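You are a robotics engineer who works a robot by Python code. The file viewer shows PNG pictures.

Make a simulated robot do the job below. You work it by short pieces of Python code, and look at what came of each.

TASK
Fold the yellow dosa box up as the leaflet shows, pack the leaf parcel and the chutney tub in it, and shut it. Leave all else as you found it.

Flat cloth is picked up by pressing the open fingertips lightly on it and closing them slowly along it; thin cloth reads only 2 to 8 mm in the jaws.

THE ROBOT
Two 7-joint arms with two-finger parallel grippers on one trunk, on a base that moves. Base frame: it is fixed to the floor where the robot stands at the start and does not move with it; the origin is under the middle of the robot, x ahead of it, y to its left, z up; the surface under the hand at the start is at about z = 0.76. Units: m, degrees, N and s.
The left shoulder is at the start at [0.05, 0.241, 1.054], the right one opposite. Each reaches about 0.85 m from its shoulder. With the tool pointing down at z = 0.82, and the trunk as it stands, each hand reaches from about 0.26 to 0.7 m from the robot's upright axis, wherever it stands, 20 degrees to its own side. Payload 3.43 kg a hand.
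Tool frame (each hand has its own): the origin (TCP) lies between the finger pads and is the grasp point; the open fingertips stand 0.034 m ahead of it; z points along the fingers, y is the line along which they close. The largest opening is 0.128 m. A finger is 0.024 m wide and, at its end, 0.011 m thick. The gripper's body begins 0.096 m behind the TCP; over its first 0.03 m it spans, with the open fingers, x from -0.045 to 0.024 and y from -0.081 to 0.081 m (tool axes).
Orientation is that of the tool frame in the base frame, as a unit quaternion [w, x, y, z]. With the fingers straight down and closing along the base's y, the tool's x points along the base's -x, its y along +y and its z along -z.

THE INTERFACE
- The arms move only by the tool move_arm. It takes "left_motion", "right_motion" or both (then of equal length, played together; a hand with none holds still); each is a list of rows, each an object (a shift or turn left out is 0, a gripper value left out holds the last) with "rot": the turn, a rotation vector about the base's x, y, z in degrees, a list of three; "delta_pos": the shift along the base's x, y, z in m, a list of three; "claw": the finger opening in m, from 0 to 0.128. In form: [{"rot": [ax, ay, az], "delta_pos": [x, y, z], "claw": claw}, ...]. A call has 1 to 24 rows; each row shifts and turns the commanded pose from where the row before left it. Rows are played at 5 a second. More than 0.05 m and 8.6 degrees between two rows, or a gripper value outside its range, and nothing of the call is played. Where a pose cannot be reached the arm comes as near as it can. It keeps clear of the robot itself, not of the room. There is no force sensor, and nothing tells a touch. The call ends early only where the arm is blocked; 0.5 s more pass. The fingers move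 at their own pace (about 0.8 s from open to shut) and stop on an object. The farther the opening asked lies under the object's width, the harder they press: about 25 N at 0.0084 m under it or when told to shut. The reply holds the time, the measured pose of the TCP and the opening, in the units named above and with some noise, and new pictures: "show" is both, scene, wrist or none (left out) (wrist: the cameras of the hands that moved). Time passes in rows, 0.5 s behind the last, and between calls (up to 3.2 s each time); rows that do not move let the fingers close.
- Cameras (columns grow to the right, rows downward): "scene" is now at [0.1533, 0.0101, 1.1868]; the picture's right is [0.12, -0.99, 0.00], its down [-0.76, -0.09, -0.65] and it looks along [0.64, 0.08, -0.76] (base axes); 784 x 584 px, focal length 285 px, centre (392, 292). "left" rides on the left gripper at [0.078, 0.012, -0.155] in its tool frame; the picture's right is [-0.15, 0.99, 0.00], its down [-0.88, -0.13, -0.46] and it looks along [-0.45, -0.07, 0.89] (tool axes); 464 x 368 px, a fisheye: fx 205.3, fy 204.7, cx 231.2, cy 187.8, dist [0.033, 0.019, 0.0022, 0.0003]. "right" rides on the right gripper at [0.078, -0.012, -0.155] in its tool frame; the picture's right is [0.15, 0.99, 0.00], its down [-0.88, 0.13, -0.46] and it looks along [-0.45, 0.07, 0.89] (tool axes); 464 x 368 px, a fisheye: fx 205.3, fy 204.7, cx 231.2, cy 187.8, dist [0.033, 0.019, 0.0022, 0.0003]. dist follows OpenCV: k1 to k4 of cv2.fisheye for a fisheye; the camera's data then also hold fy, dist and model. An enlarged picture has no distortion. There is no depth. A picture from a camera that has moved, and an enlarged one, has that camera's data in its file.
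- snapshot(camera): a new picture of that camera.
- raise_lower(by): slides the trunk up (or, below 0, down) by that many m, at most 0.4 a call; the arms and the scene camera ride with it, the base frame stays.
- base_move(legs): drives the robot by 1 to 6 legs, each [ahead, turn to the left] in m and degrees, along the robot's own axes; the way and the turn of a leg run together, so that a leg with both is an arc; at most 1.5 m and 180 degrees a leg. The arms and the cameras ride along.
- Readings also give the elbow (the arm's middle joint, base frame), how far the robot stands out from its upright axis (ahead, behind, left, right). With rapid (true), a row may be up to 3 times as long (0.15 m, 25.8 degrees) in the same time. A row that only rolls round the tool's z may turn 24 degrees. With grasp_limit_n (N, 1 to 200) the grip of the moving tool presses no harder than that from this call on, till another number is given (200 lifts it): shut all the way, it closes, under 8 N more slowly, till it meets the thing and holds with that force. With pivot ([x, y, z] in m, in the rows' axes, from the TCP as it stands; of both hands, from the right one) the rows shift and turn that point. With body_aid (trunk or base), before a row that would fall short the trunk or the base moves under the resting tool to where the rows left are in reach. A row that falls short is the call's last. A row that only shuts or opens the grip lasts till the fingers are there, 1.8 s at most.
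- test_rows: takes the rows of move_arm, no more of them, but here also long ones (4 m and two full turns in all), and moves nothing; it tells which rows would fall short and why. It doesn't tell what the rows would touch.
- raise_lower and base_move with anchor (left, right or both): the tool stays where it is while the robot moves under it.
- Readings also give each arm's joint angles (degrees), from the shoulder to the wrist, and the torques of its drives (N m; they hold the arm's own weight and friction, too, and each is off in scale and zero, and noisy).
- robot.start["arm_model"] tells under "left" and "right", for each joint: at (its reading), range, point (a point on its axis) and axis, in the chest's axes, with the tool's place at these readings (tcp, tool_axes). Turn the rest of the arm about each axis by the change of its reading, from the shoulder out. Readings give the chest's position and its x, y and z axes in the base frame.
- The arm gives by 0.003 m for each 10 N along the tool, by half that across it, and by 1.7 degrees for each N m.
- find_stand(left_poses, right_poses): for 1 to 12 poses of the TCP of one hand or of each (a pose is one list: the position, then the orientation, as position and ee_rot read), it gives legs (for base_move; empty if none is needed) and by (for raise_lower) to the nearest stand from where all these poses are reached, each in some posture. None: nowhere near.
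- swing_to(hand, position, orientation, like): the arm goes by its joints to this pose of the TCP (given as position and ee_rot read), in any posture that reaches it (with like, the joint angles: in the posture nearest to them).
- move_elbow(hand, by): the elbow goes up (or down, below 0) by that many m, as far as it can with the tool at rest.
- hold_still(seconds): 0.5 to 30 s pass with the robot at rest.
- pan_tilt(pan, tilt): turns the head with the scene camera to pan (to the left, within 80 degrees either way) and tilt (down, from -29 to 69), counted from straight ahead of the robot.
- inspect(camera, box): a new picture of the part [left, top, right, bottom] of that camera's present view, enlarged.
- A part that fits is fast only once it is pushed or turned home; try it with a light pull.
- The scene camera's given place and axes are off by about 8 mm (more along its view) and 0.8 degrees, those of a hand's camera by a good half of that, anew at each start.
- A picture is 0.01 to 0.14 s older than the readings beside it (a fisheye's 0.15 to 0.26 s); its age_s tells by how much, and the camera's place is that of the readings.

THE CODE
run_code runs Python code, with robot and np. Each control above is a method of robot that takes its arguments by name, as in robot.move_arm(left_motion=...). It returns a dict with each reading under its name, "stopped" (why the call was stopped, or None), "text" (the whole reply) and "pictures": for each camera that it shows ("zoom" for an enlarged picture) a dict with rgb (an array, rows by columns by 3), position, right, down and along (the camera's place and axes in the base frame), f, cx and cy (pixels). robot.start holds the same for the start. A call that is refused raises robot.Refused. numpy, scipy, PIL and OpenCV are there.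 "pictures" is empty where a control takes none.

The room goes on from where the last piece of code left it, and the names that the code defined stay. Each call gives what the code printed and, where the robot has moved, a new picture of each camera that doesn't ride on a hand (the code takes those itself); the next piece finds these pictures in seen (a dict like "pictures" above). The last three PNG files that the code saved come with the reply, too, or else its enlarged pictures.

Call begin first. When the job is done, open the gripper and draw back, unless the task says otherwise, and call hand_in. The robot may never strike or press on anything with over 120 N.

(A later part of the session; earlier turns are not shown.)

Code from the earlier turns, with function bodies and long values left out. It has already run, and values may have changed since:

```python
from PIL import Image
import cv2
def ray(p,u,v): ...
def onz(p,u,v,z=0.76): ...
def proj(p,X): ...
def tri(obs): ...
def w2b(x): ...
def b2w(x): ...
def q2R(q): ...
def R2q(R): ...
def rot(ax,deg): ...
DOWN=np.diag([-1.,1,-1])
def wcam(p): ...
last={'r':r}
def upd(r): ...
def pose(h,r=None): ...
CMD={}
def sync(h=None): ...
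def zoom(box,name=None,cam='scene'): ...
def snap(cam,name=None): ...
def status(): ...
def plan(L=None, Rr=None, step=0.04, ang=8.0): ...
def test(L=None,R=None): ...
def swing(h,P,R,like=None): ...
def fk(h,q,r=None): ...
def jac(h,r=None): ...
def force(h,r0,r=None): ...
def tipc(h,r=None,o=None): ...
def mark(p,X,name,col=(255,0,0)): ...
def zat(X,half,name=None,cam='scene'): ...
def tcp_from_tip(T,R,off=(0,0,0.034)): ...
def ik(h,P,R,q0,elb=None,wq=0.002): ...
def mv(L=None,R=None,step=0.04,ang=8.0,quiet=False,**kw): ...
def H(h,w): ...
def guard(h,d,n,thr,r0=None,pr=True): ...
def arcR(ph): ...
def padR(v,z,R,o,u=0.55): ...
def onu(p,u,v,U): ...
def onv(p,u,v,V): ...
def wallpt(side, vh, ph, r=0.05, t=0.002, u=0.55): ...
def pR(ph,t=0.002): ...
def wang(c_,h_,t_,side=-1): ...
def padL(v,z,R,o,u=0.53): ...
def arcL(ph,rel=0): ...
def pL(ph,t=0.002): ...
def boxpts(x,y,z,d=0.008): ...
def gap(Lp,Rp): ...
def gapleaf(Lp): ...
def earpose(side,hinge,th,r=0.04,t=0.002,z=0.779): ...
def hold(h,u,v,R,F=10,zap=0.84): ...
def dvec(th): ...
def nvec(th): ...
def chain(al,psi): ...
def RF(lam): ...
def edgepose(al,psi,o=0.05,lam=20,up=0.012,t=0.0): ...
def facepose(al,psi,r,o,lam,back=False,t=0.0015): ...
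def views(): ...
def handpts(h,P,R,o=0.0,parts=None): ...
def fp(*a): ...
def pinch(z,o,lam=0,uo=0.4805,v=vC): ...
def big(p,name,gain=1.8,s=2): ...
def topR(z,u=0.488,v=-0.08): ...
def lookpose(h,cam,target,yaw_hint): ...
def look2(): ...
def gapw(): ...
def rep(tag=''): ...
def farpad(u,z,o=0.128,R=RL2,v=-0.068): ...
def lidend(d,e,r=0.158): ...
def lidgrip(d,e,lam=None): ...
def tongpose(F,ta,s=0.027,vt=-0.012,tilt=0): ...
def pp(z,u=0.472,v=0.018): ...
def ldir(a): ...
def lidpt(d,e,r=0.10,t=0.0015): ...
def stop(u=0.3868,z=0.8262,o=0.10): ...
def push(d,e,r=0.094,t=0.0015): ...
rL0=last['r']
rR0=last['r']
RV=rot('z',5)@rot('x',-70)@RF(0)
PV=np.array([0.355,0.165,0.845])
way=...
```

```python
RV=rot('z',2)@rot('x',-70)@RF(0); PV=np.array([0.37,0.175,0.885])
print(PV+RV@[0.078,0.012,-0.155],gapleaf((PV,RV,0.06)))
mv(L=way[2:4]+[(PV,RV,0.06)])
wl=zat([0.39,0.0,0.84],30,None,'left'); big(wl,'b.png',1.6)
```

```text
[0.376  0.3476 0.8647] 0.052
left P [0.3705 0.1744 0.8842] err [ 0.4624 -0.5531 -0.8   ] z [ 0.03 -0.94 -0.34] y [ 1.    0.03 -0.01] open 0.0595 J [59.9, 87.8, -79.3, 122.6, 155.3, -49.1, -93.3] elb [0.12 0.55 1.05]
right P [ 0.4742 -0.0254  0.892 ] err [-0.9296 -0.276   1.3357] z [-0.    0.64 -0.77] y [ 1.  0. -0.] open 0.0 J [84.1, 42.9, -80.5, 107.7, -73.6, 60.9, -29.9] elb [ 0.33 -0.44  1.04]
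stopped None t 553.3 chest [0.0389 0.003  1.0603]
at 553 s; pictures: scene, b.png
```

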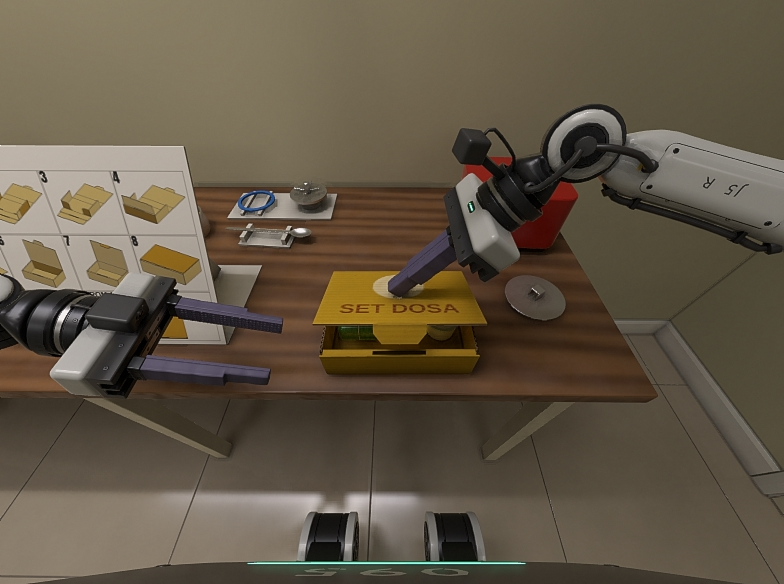

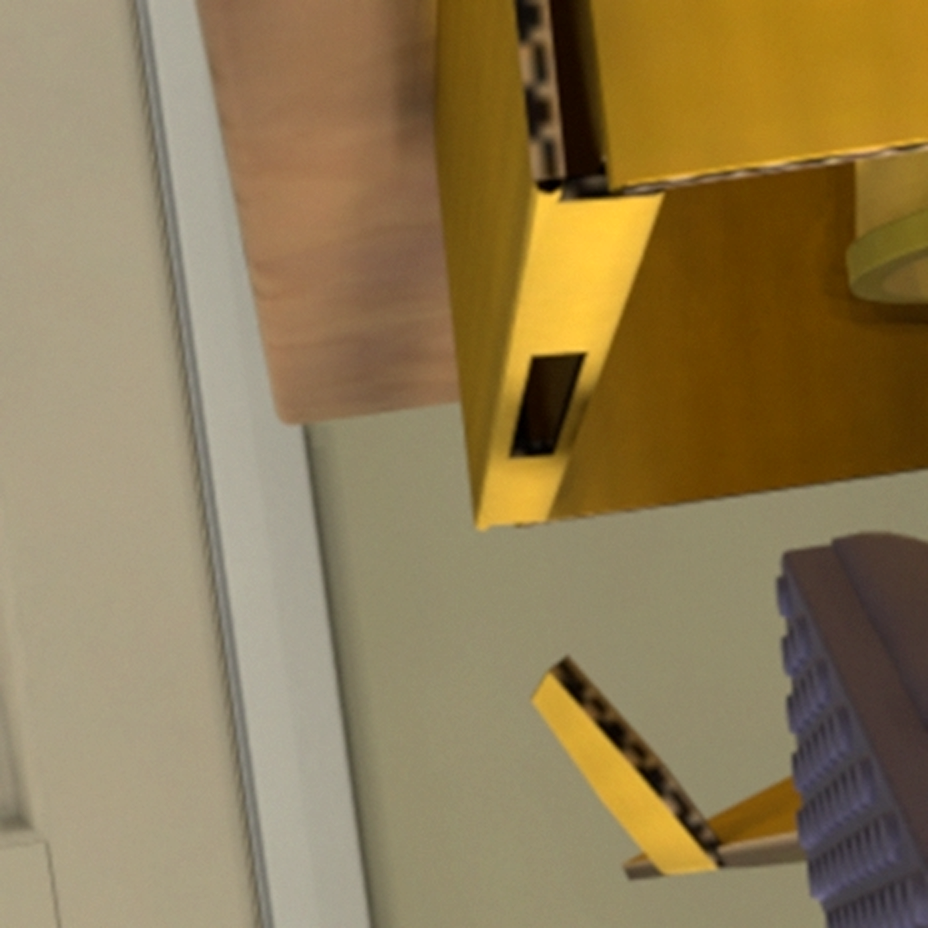

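```python
print('tip',onv(wl,551/2,672/2,0.0135),onv(wl,568/2,656/2,0.0135),'root',onv(wl,720/2,858/2,0.0235))
print('slot',onv(wl,532/2,356/2,0.027),onv(wl,586/2,353/2,0.027),onv(wl,510/2,457/2,-0.049),onv(wl,553/2,455/2,-0.049))
def side(name='b.png'):
    w=zat([0.392,0.0,0.835],26,None,'left')
    # resample onto the plane v=0.018, 0.1 mm per pixel
    U,Z=np.meshgrid(np.arange(0.365,0.435,0.0001),np.arange(0.875,0.805,-0.0001))
    uv=proj(w,np.c_[U.ravel(),np.full(U.size,0.0135),Z.ravel()]).astype(np.float32)
    im=cv2.remap(w['rgb'],uv[:,0].reshape(U.shape),uv[:,1].reshape(U.shape),cv2.INTER_CUBIC)
    return np.clip(im.astype(float)*1.6,0,255).astype(np.uint8)
ims=[]
for d,e in [(87,76),(86.5,78.5),(86,81)]:
    mv(R=[push(d,e)],quiet=True,step=0.004); print(d,e,pose('right')[0],force('right',rR0).round(1)); ims.append(side())
Image.fromarray(np.hstack(ims[1:])).save('b.png'); cs=zat([0.40,-0.01,0.83],50,'a.png')
```

```text
tip [0.3963 0.0135 0.862 ] [0.3983 0.0135 0.8606] root [0.4111 0.0235 0.8837]
slot [0.3975 0.027  0.83  ] [0.403  0.027  0.8304] [ 0.398  -0.049   0.8342] [ 0.4035 -0.049   0.8346]
87 76 [ 0.4739 -0.0267  0.8881] [-2.2 -2.2  3. ]
86.5 78.5 [ 0.4727 -0.0244  0.8843] [-2.7 -2.1  3.1]
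86 81 [ 0.4741 -0.026   0.8817] [-2.7 -2.1  3.2]
at 555 s; pictures: scene, b.png, a.png
```

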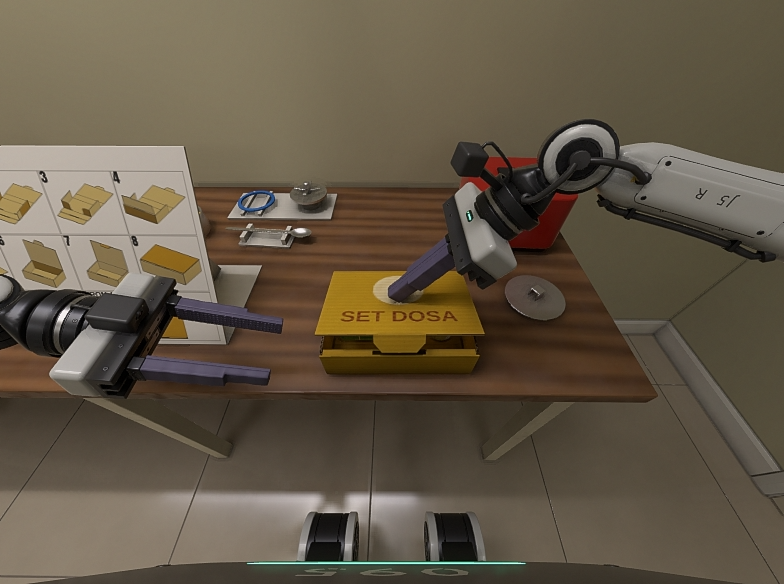

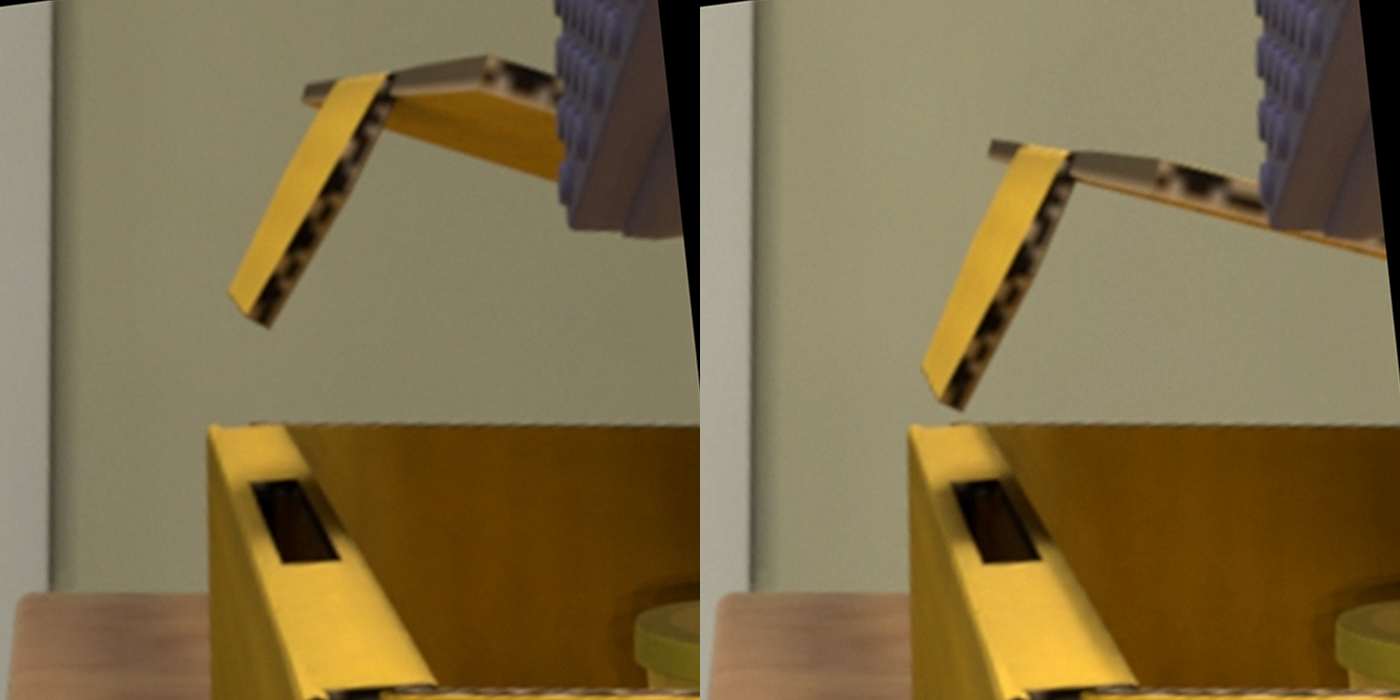

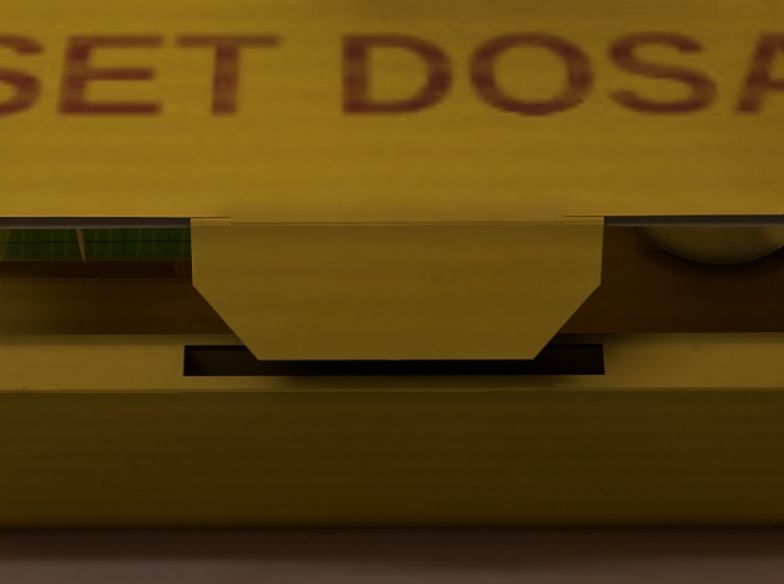

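```python
ims=[]
for du,dz in [(0.003,-0.0005),(0.003,-0.002),(0.0,-0.003)]:
    mv(R=[(CMD['right'][0]+[du,0,dz],None)],quiet=True); print(pose('right')[0],force('right',rR0).round(1)); ims.append(side())
Image.fromarray(np.hstack(ims[1:])).save('b.png'); cs=zat([0.40,-0.01,0.83],50,'a.png')
```

```text
[ 0.4754 -0.025   0.8816] [-3.  -2.7  3.8]
[ 0.4786 -0.0257  0.878 ] [-2.8 -2.3  3.4]
[ 0.4794 -0.0252  0.8761] [-2.5 -1.9  3.2]
at 557 s; pictures: scene, b.png, a.png
```

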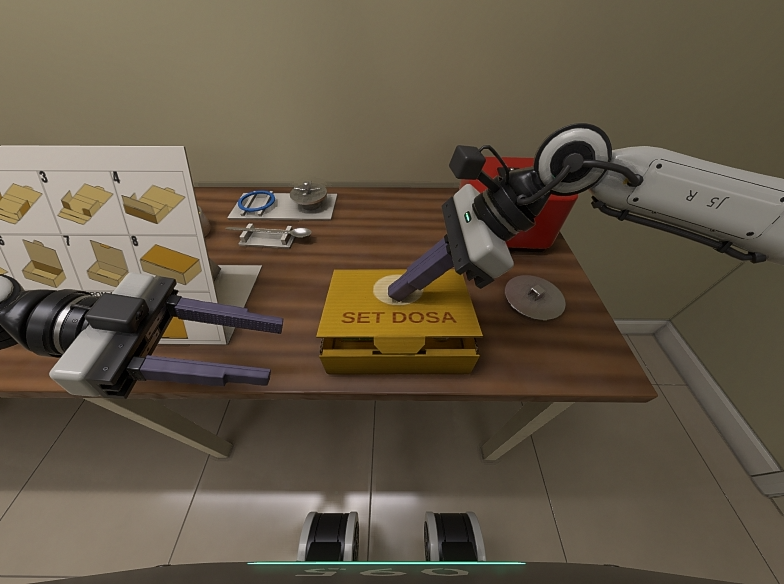

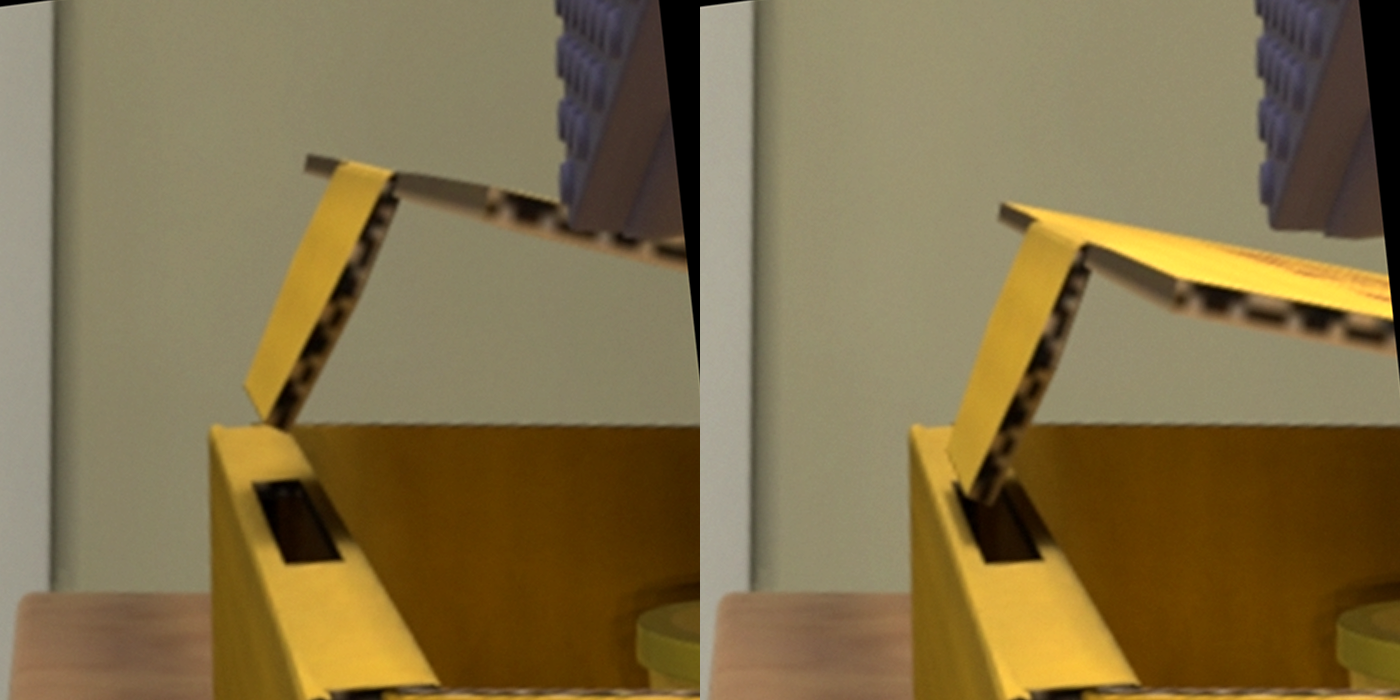

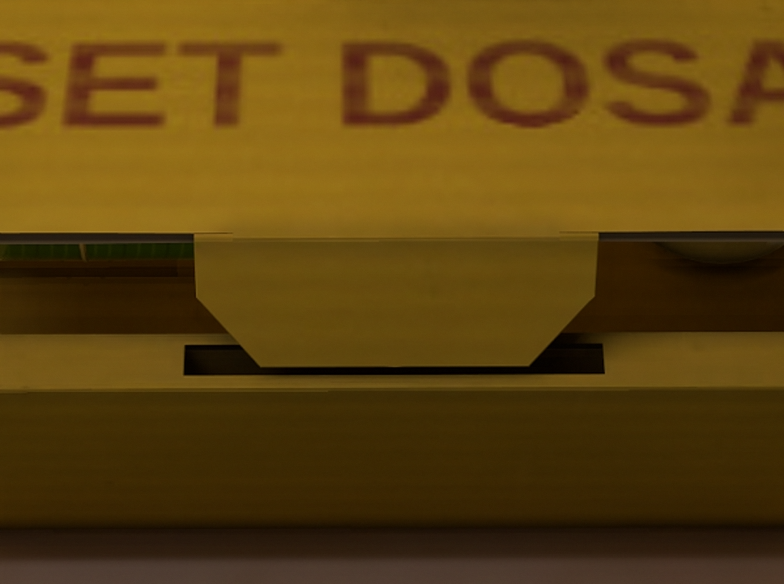

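```python
ims=[]
for du,dz in [(0.003,-0.0005),(0.0005,-0.0015)]:
    mv(R=[(CMD['right'][0]+[du,0,dz],None)],quiet=True); print(pose('right')[0],force('right',rR0).round(1)); ims.append(side())
Image.fromarray(np.hstack(ims)).save('b.png'); cs=zat([0.40,-0.01,0.83],50,'a.png')
```

```text
[ 0.4819 -0.0256  0.876 ] [-2.3 -1.5  2.6]
[ 0.482  -0.025   0.8743] [-2.9 -2.3  3.2]
at 558 s; pictures: scene, b.png, a.png
```

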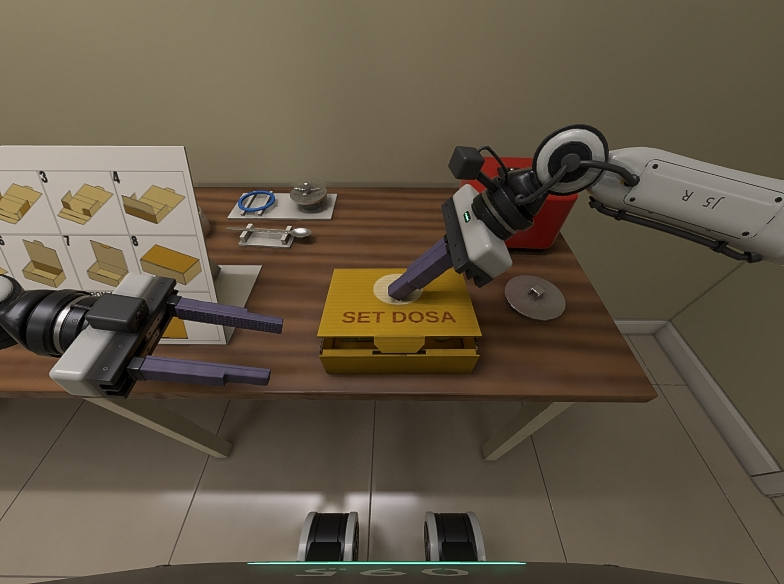

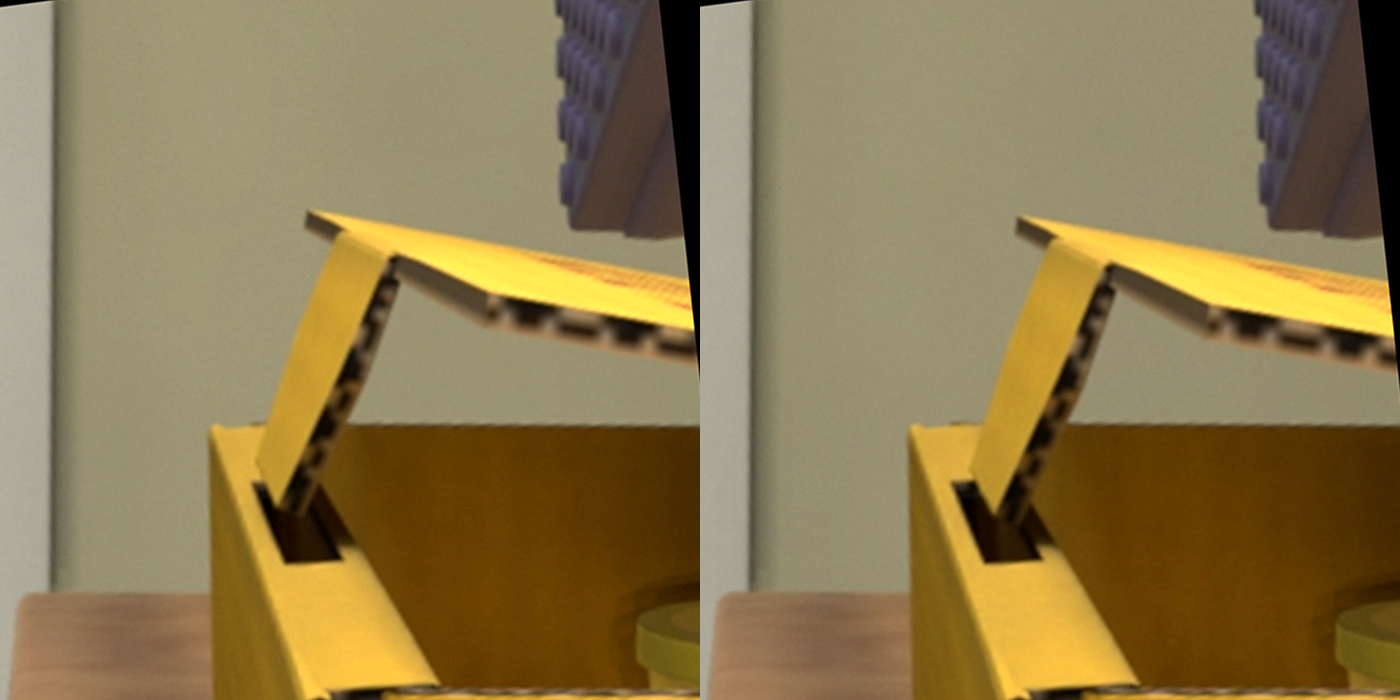

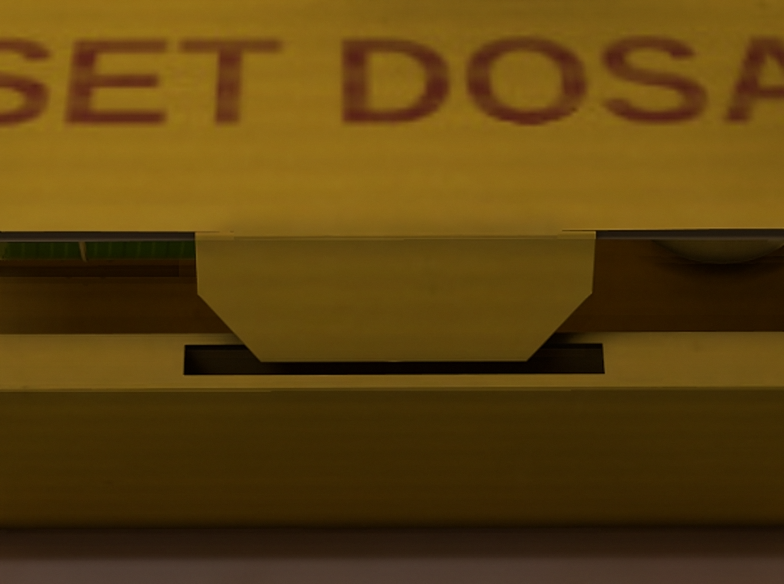

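```python
ims=[]
for du,dz in [(-0.0003,-0.002),(-0.001,-0.002),(-0.002,-0.002),(-0.002,-0.002)]:
    mv(R=[(CMD['right'][0]+[du,0,dz],None)],quiet=True); print(pose('right')[0],force('right',rR0).round(1)); ims.append(side()[150:,100:600])
Image.fromarray(np.vstack([np.hstack(ims[:2]),np.hstack(ims[2:])])).save('b.png'); cs=zat([0.40,-0.01,0.83],50,'a.png')
```

```text
[ 0.4823 -0.0253  0.8726] [-2.6 -2.3  3.1]
[ 0.4806 -0.0262  0.8695] [-2.1 -1.9  3.3]
[ 0.4808 -0.0254  0.8698] [-1.5 -2.4  5.7]
[ 0.4775 -0.0263  0.867 ] [-1.8 -2.   5.4]
at 560 s; pictures: scene, b.png, a.png
```

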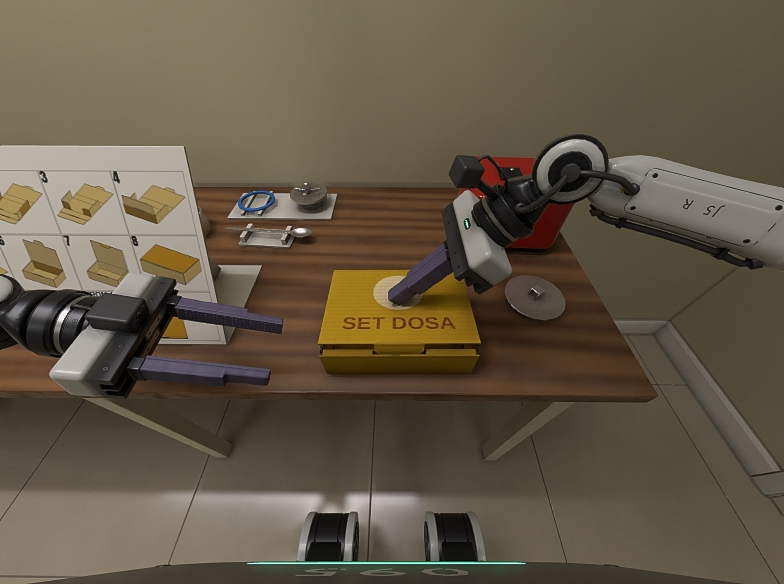

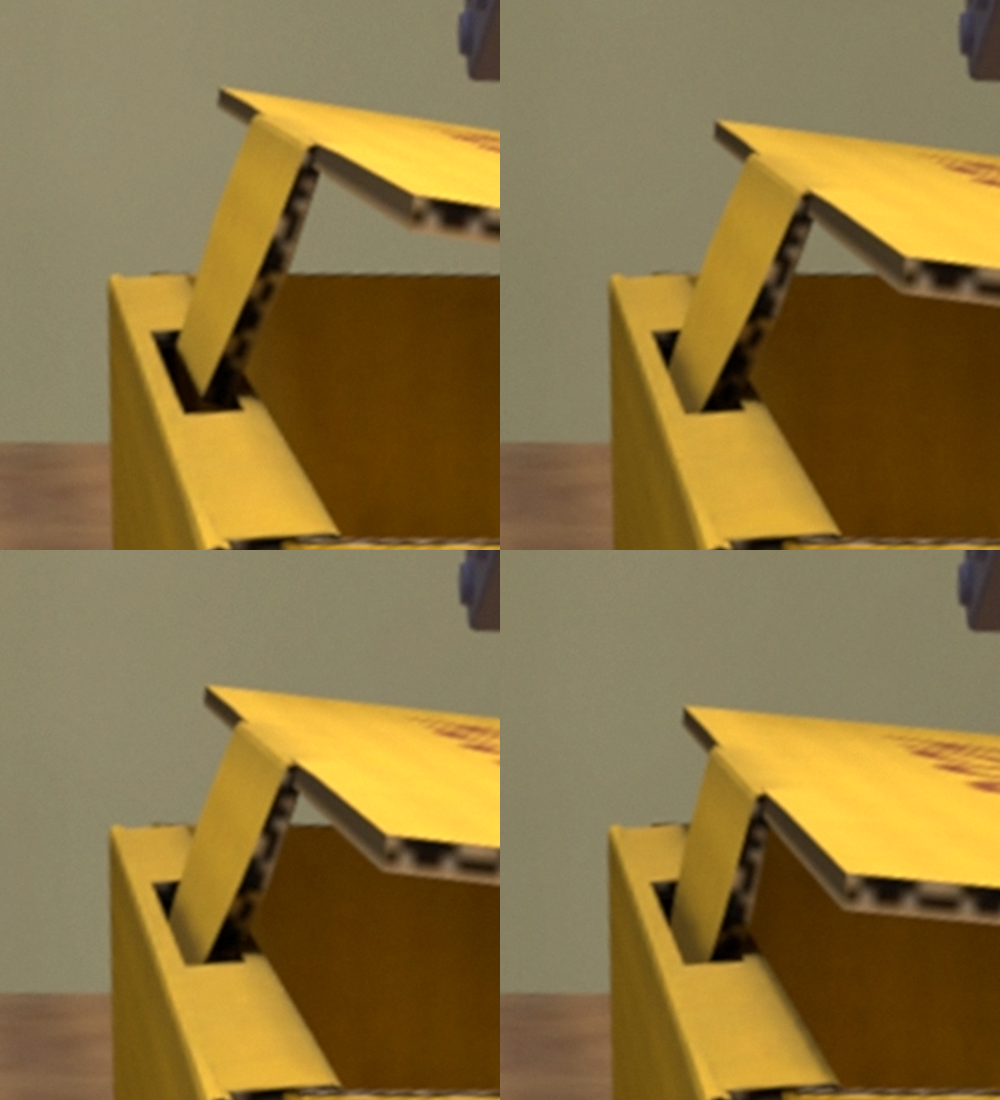

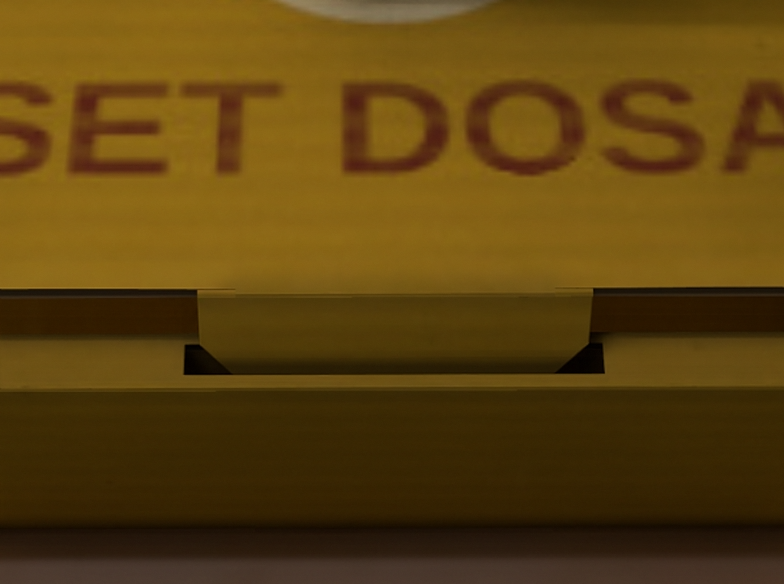

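```python
ims=[]
for du,dz in [(-0.0015,-0.002),(-0.001,-0.002),(-0.0005,-0.002),(0,-0.002),(0,-0.002),(0,-0.002)]:
    mv(R=[(CMD['right'][0]+[du,0,dz],None)],quiet=True); F=force('right',rR0); print(pose('right')[0],F.round(1)); ims.append(side()[150:,100:600])
    if F[2]>18: break
while len(ims)<6: ims.append(ims[-1])
Image.fromarray(np.vstack([np.hstack(ims[:3]),np.hstack(ims[3:])])).save('b.png'); cs=zat([0.42,-0.01,0.82],90,'a.png')
```

```text
[ 0.4765 -0.0246  0.8664] [-2.3 -2.5  7.1]
[ 0.4749 -0.0259  0.8627] [-3.6 -2.3  6.5]
[ 0.4749 -0.026   0.8625] [-2.4 -3.1 10.2]
[ 0.4748 -0.026   0.8624] [-2.9 -3.5 11.8]
[ 0.4749 -0.0266  0.8608] [-2.8 -3.8 12.3]
[ 0.4749 -0.0266  0.8605] [-3.4 -4.6 15.1]
at 562 s; pictures: scene, b.png, a.png
```

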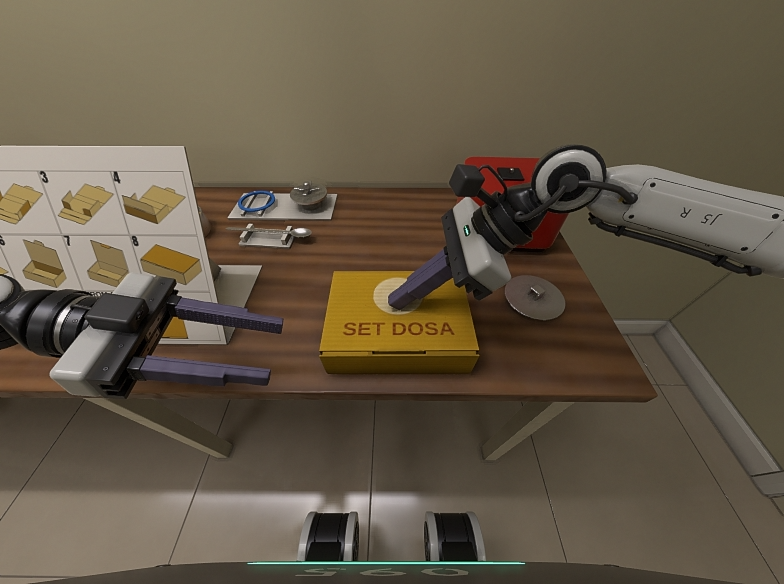

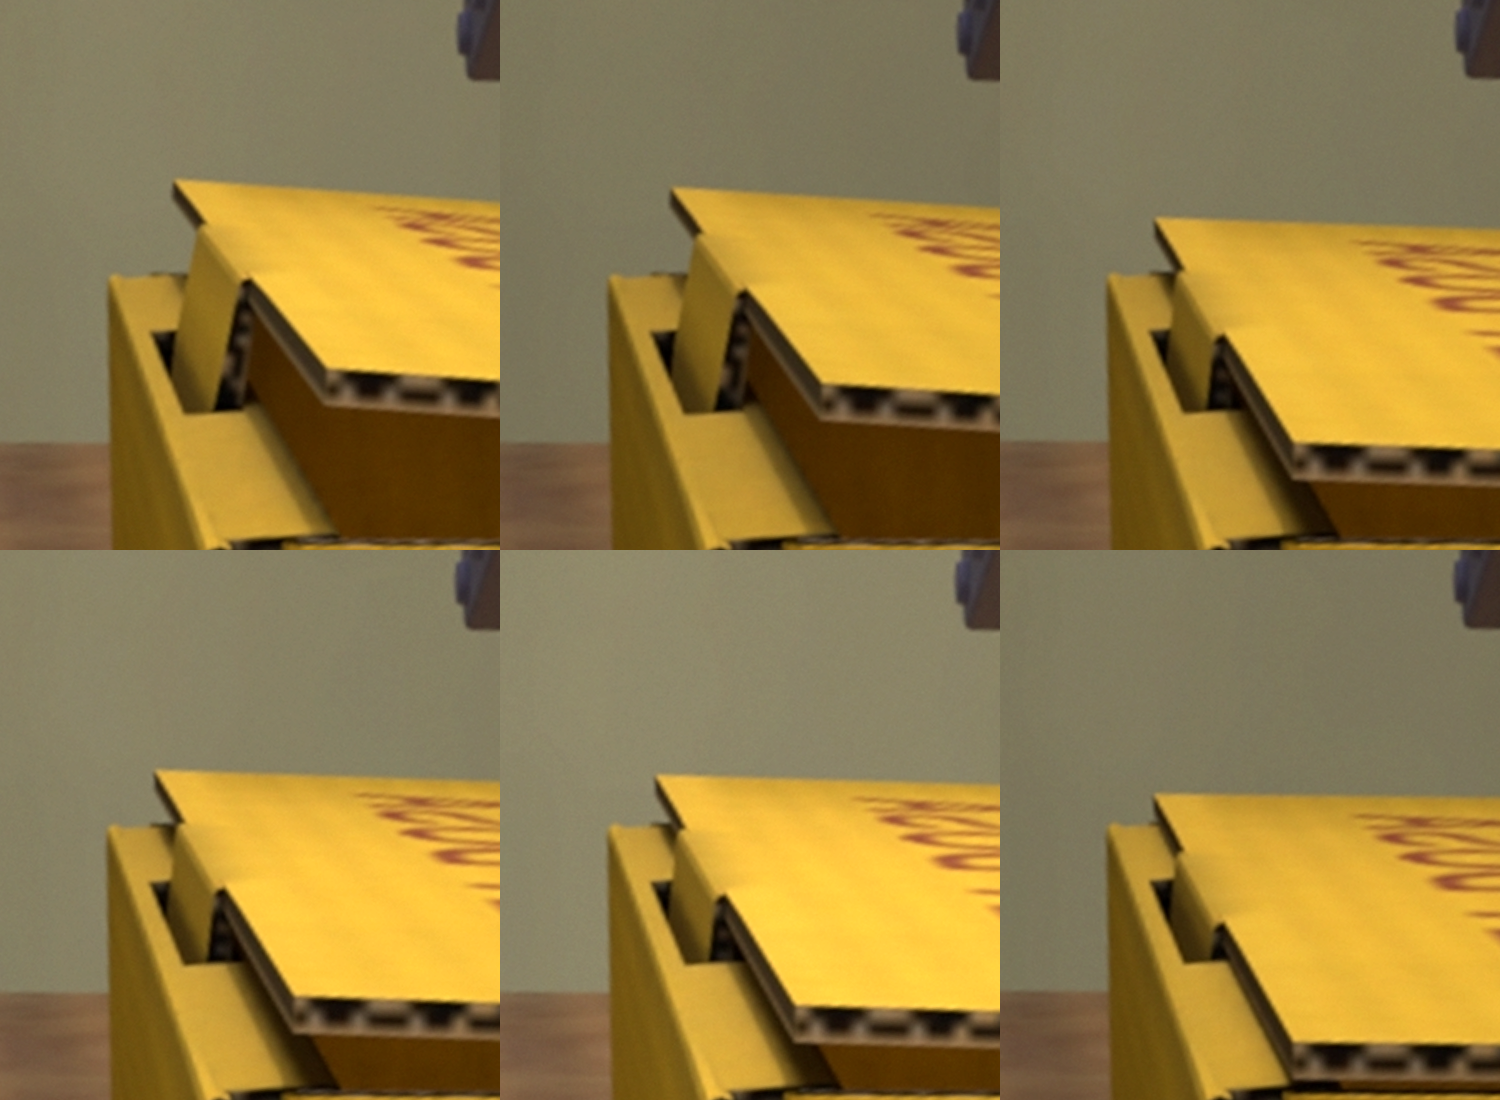

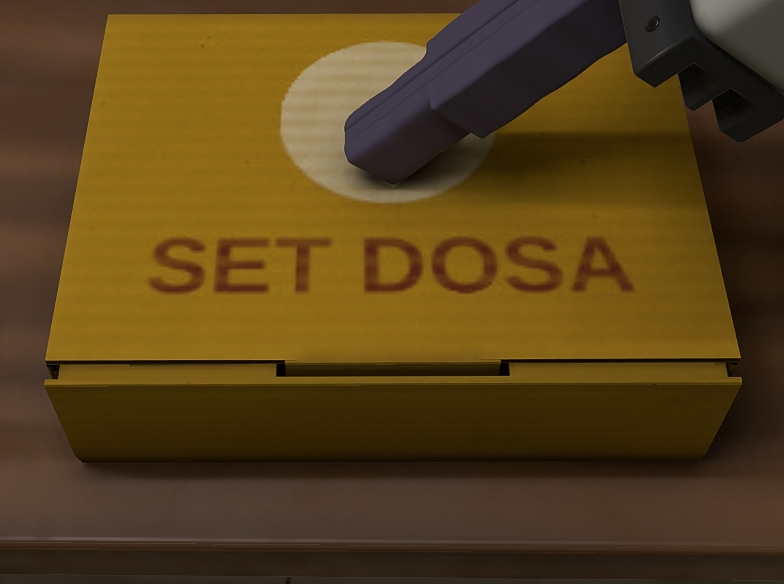

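```python
ims=[]
for dz in (-0.003,-0.003):
    mv(R=[(CMD['right'][0]+[0,0,dz],None)],quiet=True); F=force('right',rR0); print(pose('right')[0],F.round(1))
upd(robot.hold_still(seconds=1.5)); ims.append(side()[150:,100:600])
for dz in (0.005,0.005,0.004,0.004,0.01):
    mv(R=[(CMD['right'][0]+[0,0,dz],None)],quiet=True); F=force('right',rR0); print(pose('right')[0],F.round(1)); ims.append(side()[150:,100:600])
Image.fromarray(np.vstack([np.hstack(ims[:3]),np.hstack(ims[3:])])).save('b.png'); cs=zat([0.42,-0.01,0.82],90,'a.png')
```

```text
[ 0.4748 -0.0268  0.8603] [-4.3 -5.8 19.9]
[ 0.4732 -0.027   0.8617] [-5.7 -7.8 26.1]
[ 0.4733 -0.0268  0.8619] [-3.4 -4.  17.4]
[ 0.4735 -0.0266  0.8621] [-1.9 -1.7  9.2]
[ 0.4747 -0.0259  0.8622] [-0.9 -0.8  2.5]
[ 0.4739 -0.0249  0.8661] [-1.5 -1.8  1.3]
[ 0.4749 -0.0252  0.8755] [-0.9 -0.6 -0. ]
at 568 s; pictures: scene, b.png, a.png
```

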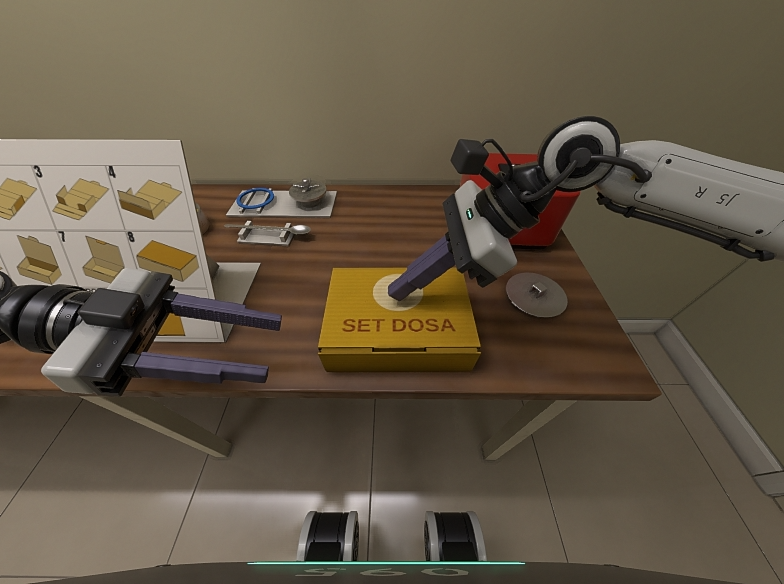

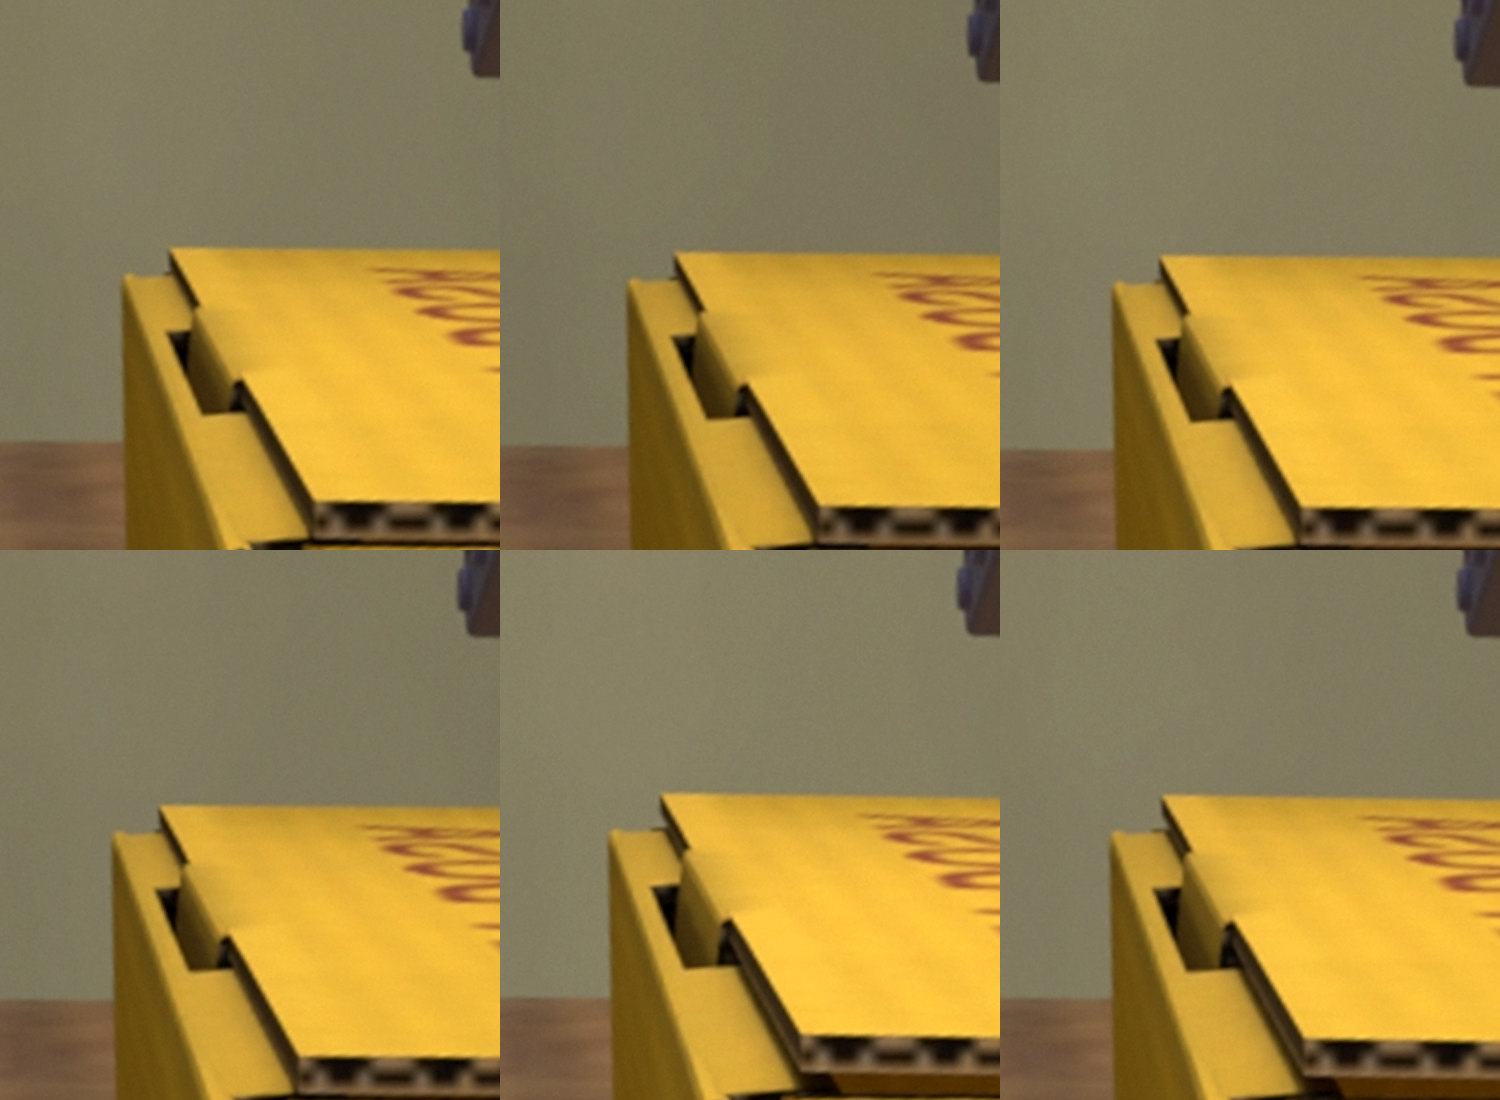

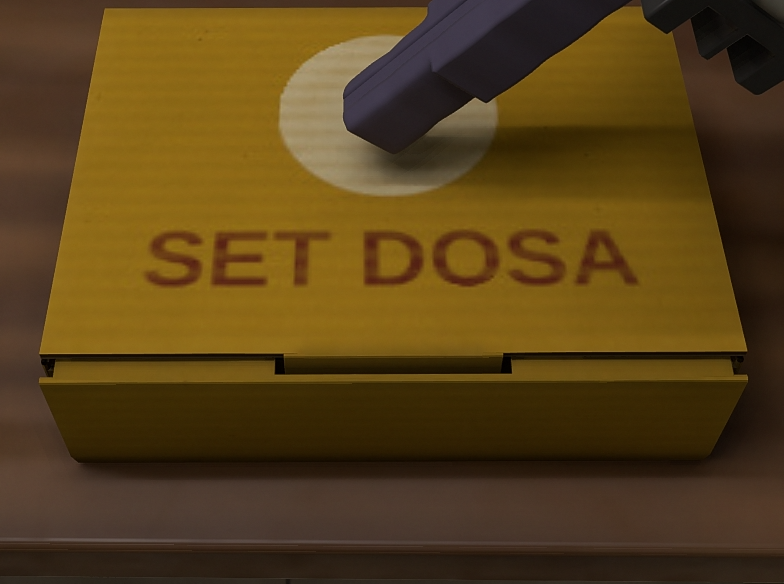

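```python
mv(R=[(CMD['right'][0]+[0,-0.03,0.05],None)],quiet=True)
i0=side(); upd(robot.hold_still(seconds=20)); i1=side()
Image.fromarray(np.hstack([i0,i1])).save('b.png')
w=zat([0.47,0.10,0.80],95,None,'left'); Image.fromarray(cv2.resize(w['rgb'][::-1,::1],None,fx=2,fy=2)).save('c.png')
```

```text
at 588 s; pictures: scene, b.png, c.png
```

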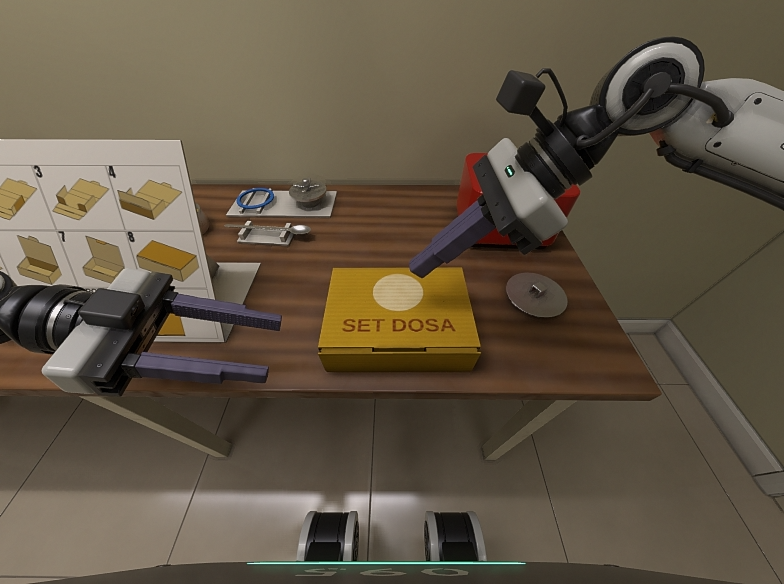

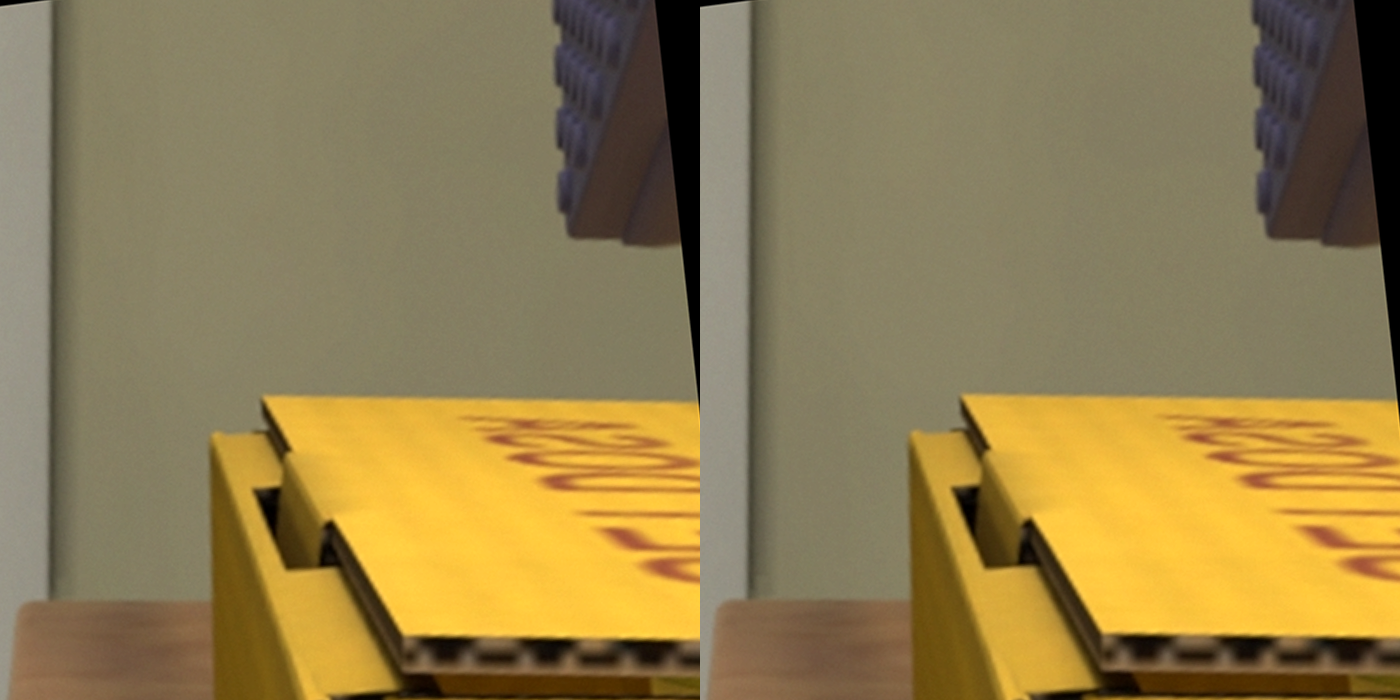

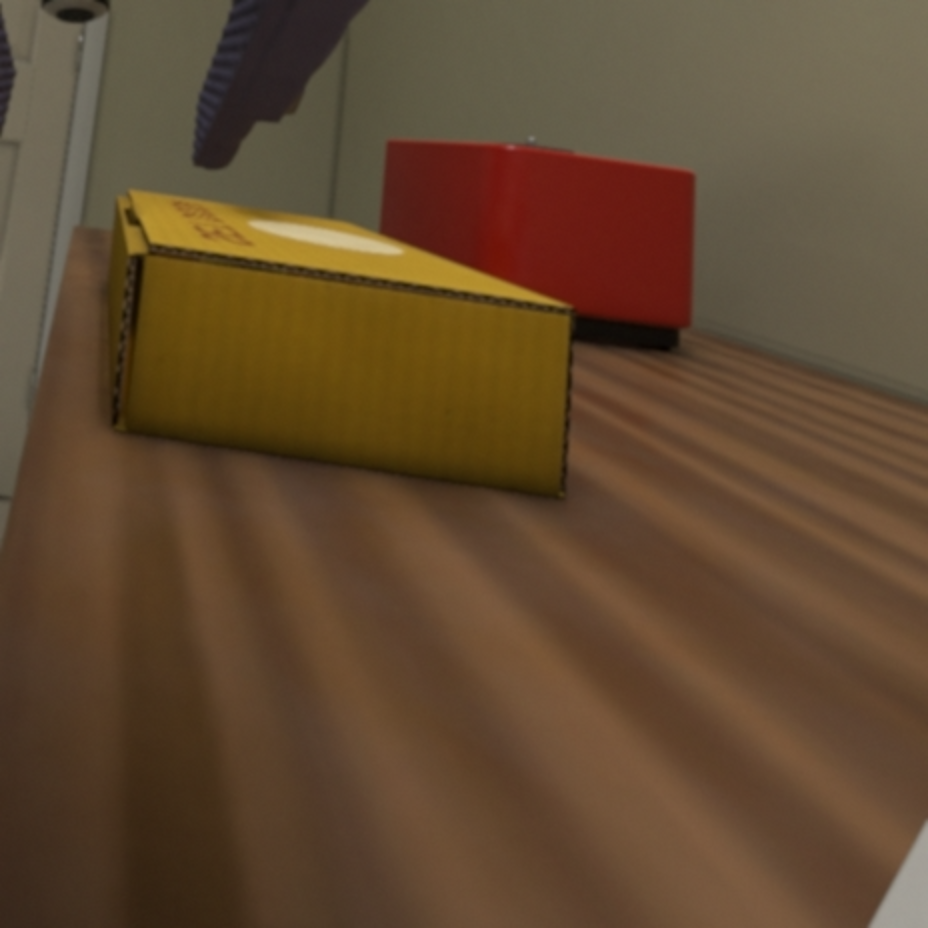

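```python
mv(L=[([0.345,0.19,0.90],rot('x',-40)@RF(0)),([0.34,0.21,0.91],rot('z',-45)@rot('x',-20)@DOWN),([0.35,0.24,0.93],DOWN,0.1)],quiet=True)
mv(R=[([0.44,-0.06,0.93],rot('x',15)@rot('z',-40)@DOWN),([0.362,-0.011,0.90],DOWN,0.11),([0.362,-0.011,0.85],DOWN,0.11)],quiet=True)
rR0=last['r']
mv(R=[([0.362,-0.011,0.812],DOWN,0.11)],step=0.01,quiet=True); print(force('right',rR0))
mv(R=[([0.385,-0.011,0.812],None)],step=0.005,quiet=True); print(force('right',rR0))
mv(R=[([0.463,-0.003,0.812],None)],step=0.006,quiet=True); print(force('right',rR0))
mv(R=[([0.445,-0.003,0.815],None),([0.43,-0.02,0.89],None),([0.37,-0.25,0.94],None,0.128)],L=[(None,None,0.128)],step=0.025)
cs=zat([0.55,0.0,0.80],90,'a.png')
```

```text
[-0.1116 -0.2502  1.5486]
[-1.1784 -0.1593  0.4251]
[-1.2626  0.1496 -0.9945]
left P [0.3499 0.2394 0.9283] err [-0.0636 -0.5862 -1.7   ] z [-0.01 -0.   -1.  ] y [ 0.  1. -0.] open 0.1275 J [96.7, 62.5, -71.2, 132.2, 109.8, -105.9, 73.3] elb [0.25 0.51 1.07]
right P [ 0.3676 -0.2519  0.9411] err [-2.3989 -1.8567  1.1   ] z [-0.  0. -1.] y [0. 1. 0.] open 0.1276 J [103.0, 63.4, -77.4, 127.2, -69.9, 105.3, -113.1] elb [ 0.24 -0.51  1.09]
stopped None t 605.4 chest [0.0394 0.0022 1.0514]
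at 605 s; pictures: scene, a.png
```

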